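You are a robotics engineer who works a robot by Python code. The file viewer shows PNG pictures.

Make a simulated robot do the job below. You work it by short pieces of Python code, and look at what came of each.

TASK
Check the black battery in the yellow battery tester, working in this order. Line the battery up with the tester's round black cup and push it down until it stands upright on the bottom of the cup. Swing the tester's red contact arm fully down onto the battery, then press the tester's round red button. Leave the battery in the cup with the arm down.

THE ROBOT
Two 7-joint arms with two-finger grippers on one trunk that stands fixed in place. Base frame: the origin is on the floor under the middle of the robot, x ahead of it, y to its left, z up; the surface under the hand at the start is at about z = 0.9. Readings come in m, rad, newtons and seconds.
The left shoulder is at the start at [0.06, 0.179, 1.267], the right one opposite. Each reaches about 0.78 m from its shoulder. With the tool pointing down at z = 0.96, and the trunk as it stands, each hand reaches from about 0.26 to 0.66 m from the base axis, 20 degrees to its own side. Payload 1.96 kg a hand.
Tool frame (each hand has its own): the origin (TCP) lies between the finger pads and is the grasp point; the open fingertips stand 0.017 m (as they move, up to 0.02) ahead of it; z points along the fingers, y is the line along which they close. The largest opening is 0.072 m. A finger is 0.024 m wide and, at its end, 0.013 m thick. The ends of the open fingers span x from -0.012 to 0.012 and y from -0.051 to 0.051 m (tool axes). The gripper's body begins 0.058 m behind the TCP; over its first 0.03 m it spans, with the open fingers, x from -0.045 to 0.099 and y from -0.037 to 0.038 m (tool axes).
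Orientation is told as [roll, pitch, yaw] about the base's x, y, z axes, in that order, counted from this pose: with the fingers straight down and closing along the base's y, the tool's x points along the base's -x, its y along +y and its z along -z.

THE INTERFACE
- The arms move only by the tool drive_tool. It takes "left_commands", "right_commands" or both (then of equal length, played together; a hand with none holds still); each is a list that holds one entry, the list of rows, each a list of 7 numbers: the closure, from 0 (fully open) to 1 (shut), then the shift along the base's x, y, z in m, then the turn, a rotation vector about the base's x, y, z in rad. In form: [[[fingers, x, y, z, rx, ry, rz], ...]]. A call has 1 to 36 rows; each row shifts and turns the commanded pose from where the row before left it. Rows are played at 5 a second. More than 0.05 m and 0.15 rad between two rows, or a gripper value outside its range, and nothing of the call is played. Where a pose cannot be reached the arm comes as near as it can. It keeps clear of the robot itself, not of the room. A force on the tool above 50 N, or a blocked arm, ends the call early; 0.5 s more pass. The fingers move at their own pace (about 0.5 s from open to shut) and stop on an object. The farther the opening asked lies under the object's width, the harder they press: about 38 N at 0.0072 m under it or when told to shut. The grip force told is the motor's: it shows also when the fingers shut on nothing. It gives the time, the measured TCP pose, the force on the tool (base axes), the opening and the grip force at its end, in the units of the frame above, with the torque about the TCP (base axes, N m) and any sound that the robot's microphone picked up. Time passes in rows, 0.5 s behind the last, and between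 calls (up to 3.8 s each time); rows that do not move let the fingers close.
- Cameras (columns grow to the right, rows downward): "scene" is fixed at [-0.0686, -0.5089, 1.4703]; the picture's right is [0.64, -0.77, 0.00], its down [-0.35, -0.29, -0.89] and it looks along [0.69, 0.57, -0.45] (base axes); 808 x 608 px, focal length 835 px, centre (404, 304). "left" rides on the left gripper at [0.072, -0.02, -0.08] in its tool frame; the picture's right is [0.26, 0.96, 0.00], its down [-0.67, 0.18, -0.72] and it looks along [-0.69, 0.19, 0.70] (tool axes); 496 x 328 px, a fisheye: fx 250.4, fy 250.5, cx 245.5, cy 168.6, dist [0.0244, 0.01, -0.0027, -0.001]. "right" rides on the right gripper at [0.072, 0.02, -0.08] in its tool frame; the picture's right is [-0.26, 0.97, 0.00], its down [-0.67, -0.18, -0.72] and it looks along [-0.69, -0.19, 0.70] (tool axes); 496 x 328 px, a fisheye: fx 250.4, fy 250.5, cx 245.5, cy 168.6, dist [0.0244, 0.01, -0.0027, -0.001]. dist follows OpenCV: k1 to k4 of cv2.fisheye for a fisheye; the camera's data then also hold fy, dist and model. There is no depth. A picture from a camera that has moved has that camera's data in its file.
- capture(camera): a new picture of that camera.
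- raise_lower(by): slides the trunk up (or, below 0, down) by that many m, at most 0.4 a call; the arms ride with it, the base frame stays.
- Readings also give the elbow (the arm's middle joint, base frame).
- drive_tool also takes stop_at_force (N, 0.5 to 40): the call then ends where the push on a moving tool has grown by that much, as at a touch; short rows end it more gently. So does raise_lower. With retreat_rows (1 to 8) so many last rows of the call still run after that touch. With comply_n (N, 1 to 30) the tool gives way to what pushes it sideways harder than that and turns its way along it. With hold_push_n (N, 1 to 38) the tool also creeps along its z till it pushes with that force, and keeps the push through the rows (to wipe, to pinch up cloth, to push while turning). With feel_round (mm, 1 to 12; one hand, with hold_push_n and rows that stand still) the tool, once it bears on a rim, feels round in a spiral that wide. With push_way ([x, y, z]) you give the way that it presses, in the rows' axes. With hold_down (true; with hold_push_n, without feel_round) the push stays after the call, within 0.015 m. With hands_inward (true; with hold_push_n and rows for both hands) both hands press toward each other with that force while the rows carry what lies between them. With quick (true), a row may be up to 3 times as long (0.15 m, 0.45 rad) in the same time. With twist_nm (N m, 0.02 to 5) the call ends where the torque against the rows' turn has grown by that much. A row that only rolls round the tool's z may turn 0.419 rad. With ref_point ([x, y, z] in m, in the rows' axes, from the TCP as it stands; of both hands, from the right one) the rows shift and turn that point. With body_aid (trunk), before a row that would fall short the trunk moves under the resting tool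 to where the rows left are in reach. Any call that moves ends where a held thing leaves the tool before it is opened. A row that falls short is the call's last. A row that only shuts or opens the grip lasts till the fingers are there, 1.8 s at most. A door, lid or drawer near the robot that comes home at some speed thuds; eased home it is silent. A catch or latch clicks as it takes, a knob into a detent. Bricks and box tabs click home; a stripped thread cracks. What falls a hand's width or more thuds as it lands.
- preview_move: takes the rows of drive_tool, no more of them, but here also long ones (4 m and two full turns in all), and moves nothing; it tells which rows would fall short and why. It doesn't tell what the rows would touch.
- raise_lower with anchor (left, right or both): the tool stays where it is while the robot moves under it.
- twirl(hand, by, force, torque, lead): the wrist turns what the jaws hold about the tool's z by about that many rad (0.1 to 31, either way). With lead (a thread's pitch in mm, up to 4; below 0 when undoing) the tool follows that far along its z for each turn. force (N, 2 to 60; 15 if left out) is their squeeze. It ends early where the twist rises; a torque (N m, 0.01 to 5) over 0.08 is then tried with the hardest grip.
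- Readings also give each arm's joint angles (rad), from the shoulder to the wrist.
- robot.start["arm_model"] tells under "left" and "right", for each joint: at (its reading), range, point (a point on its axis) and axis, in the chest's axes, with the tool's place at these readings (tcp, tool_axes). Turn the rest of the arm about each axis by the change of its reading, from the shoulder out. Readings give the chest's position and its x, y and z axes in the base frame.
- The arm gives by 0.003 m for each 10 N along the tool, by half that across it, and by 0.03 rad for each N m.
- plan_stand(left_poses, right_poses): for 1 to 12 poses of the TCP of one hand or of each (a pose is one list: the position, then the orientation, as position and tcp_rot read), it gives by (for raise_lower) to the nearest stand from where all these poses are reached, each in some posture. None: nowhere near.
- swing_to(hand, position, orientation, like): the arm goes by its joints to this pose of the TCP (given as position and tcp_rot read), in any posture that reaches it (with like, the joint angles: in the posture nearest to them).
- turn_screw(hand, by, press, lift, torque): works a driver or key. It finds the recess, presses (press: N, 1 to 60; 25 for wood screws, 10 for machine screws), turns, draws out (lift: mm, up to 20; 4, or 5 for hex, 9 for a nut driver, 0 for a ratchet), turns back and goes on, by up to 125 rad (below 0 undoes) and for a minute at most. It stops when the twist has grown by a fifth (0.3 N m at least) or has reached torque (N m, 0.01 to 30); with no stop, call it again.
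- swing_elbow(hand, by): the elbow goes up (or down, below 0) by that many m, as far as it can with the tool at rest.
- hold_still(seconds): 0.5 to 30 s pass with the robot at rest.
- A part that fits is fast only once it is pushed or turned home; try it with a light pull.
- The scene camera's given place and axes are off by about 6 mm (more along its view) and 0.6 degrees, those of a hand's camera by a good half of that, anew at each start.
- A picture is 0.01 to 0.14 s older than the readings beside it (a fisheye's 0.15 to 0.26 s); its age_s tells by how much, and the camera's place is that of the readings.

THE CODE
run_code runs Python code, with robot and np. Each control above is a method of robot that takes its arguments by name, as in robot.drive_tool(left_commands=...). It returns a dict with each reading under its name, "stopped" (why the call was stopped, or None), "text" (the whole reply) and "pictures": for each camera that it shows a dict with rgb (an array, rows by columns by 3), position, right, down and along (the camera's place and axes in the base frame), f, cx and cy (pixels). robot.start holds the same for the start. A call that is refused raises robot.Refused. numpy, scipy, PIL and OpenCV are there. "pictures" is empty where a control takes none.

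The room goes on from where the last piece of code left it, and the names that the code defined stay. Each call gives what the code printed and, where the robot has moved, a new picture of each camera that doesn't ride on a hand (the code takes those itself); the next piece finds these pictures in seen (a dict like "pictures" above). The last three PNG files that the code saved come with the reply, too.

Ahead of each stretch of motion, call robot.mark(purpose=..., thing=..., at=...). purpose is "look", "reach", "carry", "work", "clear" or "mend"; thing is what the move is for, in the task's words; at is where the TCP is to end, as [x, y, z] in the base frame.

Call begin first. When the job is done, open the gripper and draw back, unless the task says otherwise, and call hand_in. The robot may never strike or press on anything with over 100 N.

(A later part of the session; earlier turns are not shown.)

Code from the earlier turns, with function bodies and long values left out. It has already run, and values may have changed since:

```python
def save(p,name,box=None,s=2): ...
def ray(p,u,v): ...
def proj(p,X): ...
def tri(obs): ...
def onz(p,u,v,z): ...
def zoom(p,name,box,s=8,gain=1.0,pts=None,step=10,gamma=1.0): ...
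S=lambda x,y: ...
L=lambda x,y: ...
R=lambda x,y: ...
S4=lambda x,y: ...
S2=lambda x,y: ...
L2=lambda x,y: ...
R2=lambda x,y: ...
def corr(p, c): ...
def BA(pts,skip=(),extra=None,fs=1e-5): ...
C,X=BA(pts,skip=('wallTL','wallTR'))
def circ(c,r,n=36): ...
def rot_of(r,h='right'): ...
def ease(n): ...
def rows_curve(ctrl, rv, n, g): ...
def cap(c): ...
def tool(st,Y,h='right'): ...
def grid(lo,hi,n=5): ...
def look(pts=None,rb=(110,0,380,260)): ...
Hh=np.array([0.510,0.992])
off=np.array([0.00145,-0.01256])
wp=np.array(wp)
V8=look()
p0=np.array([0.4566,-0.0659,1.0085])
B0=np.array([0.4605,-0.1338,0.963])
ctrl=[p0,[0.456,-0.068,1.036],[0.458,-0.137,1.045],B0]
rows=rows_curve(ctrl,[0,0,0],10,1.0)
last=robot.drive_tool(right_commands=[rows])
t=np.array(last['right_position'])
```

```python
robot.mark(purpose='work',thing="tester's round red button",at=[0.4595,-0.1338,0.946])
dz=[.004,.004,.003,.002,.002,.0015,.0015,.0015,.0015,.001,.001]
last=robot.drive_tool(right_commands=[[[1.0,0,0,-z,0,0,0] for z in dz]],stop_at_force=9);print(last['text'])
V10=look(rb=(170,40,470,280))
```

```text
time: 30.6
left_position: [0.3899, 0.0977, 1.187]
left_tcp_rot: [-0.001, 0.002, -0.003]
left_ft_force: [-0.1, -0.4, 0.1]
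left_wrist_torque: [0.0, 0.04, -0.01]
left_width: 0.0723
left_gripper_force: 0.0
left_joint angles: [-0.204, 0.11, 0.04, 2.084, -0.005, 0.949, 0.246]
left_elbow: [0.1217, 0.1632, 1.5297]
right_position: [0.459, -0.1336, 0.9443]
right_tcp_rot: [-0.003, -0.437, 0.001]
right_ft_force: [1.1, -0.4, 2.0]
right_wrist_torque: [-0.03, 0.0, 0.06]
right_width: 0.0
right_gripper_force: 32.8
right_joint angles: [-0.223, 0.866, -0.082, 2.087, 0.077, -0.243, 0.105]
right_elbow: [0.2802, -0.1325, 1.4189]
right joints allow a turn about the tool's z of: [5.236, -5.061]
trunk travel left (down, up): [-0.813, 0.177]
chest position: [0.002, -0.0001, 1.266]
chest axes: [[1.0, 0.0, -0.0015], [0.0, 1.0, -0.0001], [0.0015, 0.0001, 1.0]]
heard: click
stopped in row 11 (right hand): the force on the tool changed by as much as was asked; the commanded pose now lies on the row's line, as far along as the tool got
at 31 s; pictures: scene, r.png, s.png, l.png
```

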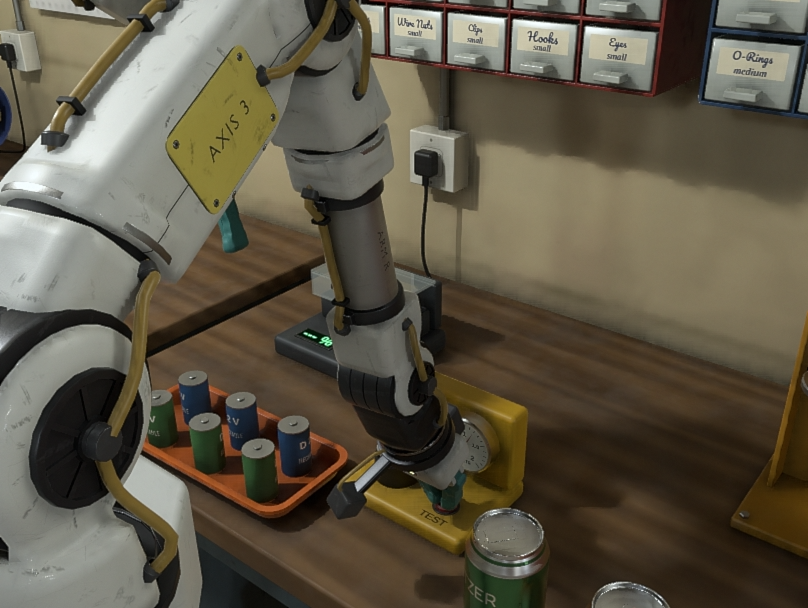

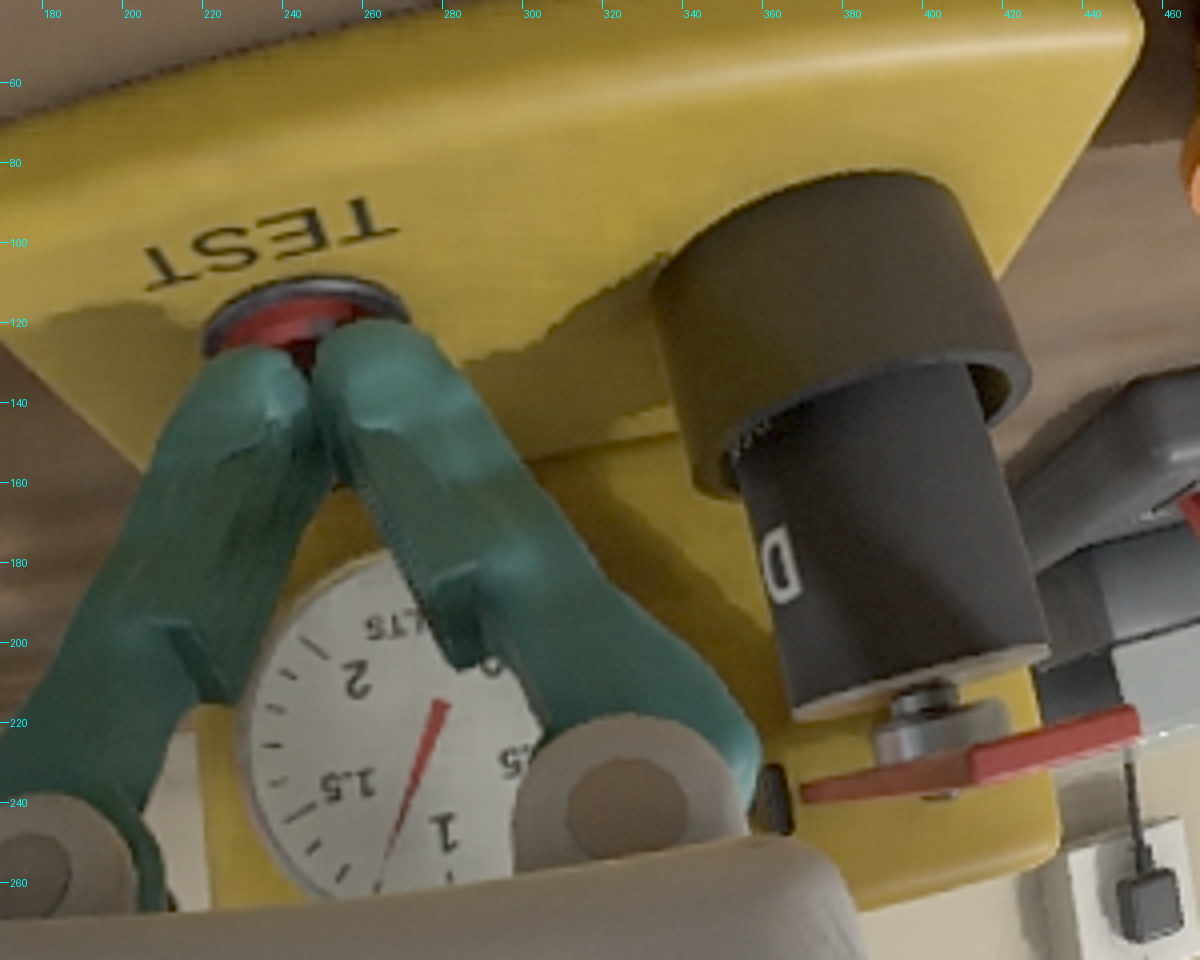

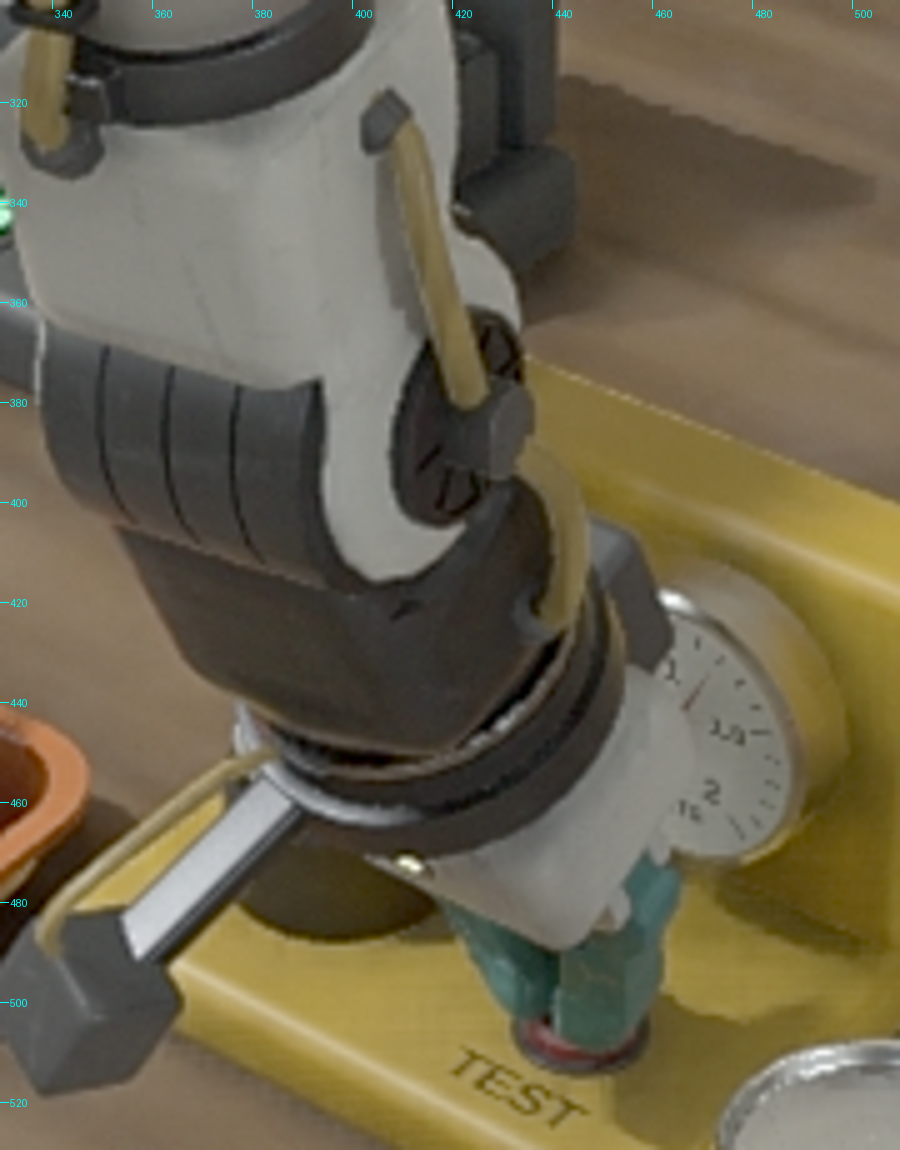

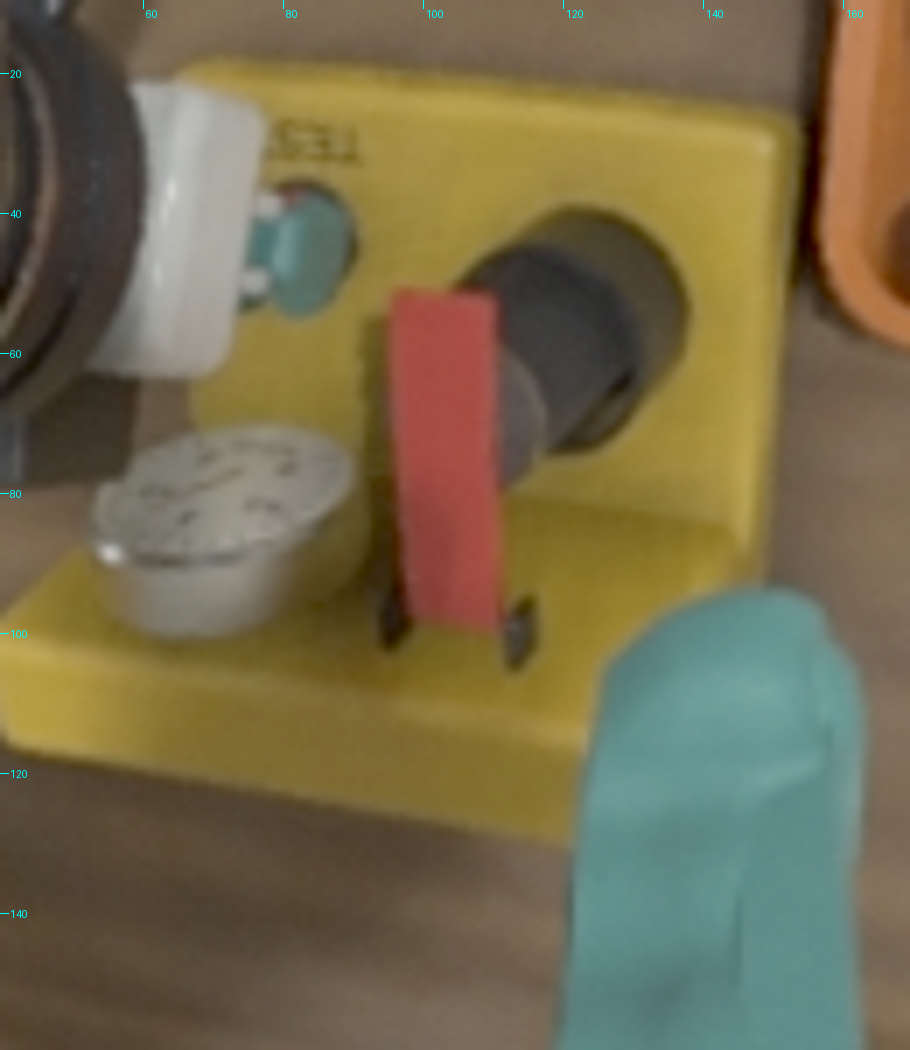

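```python
p0=np.array(last['right_position']);E=np.array([0.42,-0.17,1.14])
robot.mark(purpose='clear',thing="tester's round red button",at=E.tolist())
rows=rows_curve([p0,[0.452,-0.134,1.05],E],[0,0,0],10,[1,1,1,1,1,.8,.55,.3,.1,0])
last=robot.drive_tool(right_commands=[rows]);print(last['text'])
V11=look(rb=(170,0,470,240))
```

```text
time: 33.2
left_position: [0.3903, 0.0974, 1.1869]
left_tcp_rot: [-0.001, 0.002, -0.003]
left_ft_force: [-0.4, 0.6, 0.9]
left_wrist_torque: [0.01, 0.01, -0.03]
left_width: 0.0723
left_gripper_force: 0.0
left_joint angles: [-0.204, 0.113, 0.038, 2.08, -0.005, 0.949, 0.244]
left_elbow: [0.1214, 0.1642, 1.5318]
right_position: [0.4206, -0.1719, 1.1394]
right_tcp_rot: [-0.003, -0.439, 0.001]
right_ft_force: [0.0, 0.3, 0.3]
right_wrist_torque: [-0.01, -0.06, -0.01]
right_width: 0.072
right_gripper_force: 0.0
right_joint angles: [-0.236, 0.084, -0.208, 2.386, 0.005, 0.232, 0.028]
right_elbow: [0.1168, -0.1712, 1.5341]
right joints allow a turn about the tool's z of: [4.014, -4.014]
trunk travel left (down, up): [-0.813, 0.177]
chest position: [0.0016, -0.0003, 1.2669]
chest axes: [[1.0, 0.0, -0.0013], [0.0, 1.0, 0.0002], [0.0013, -0.0002, 1.0]]
at 33 s; pictures: scene, r.png, s.png, l.png
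```

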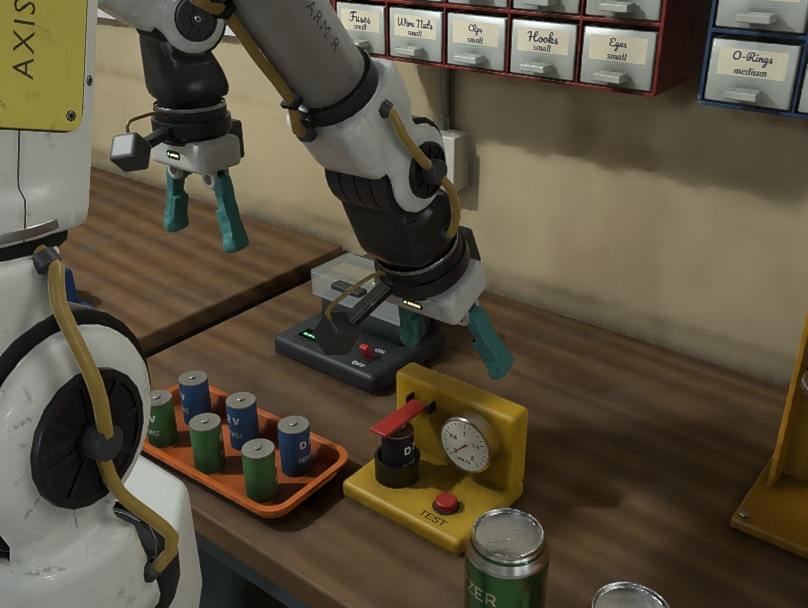

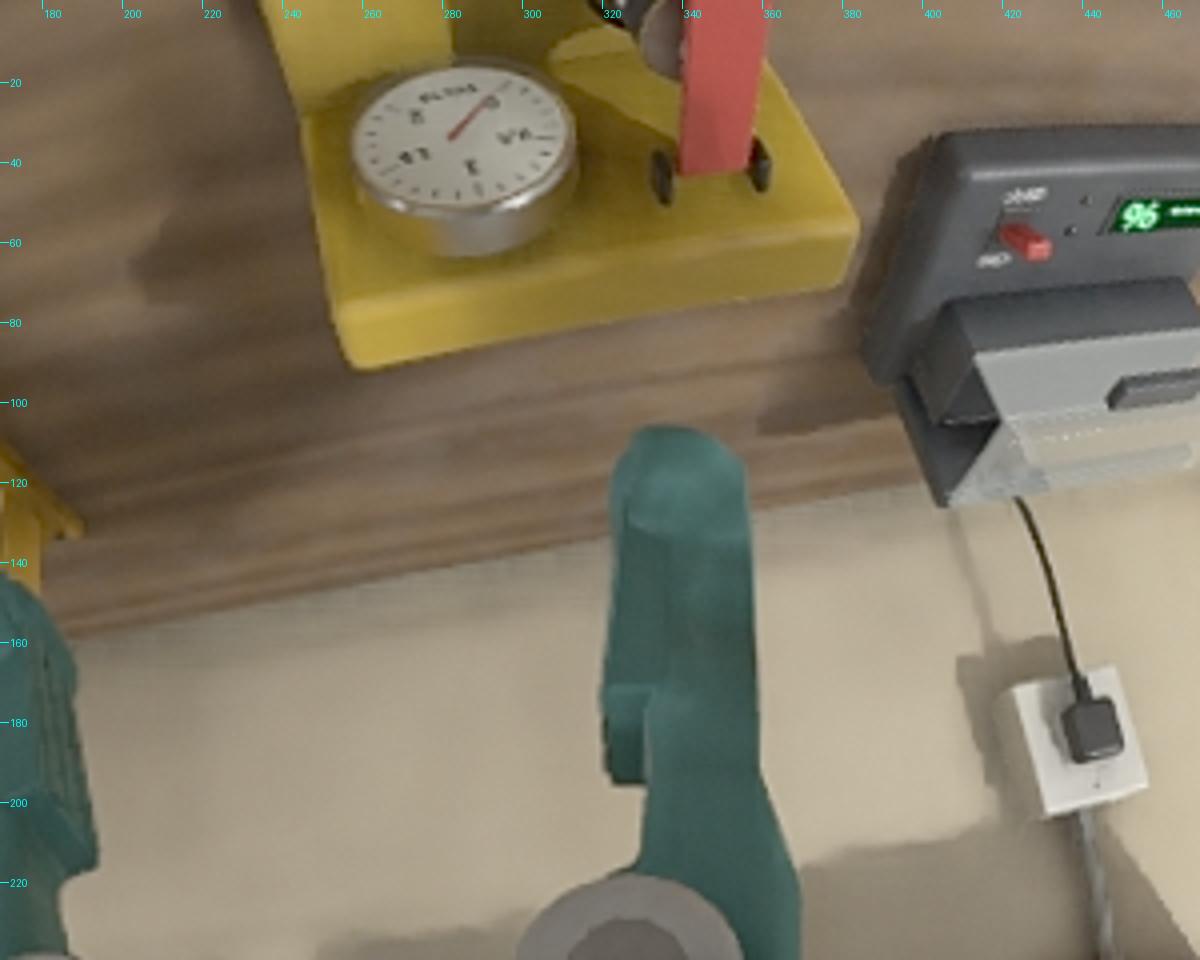

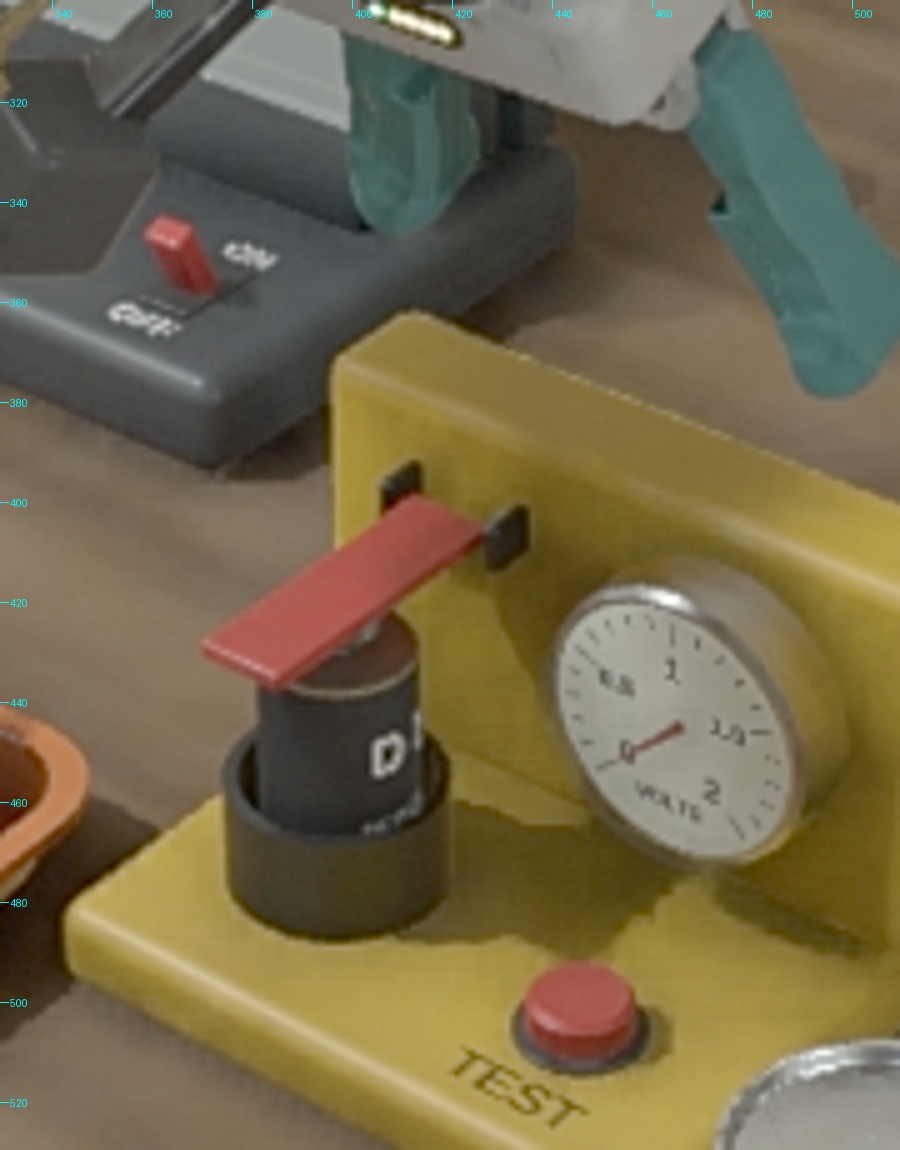

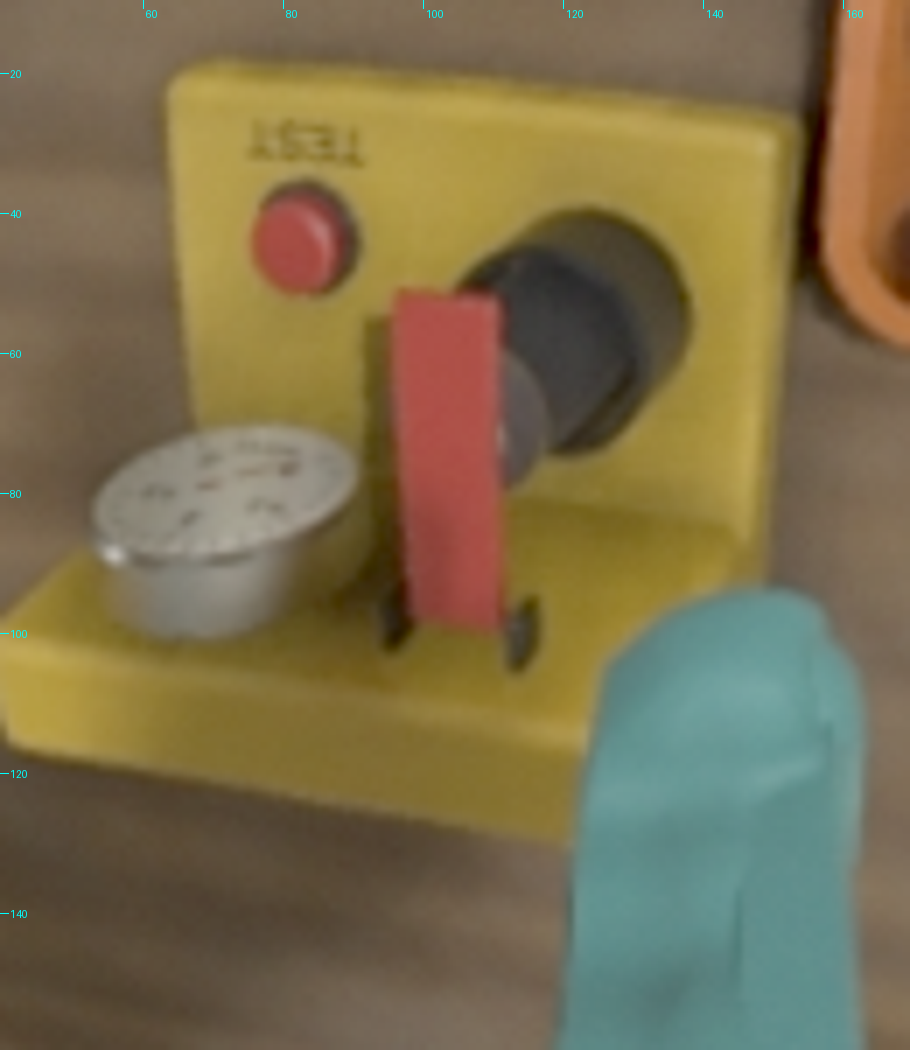

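Request:
hand_in()

```text
Handed in.
```

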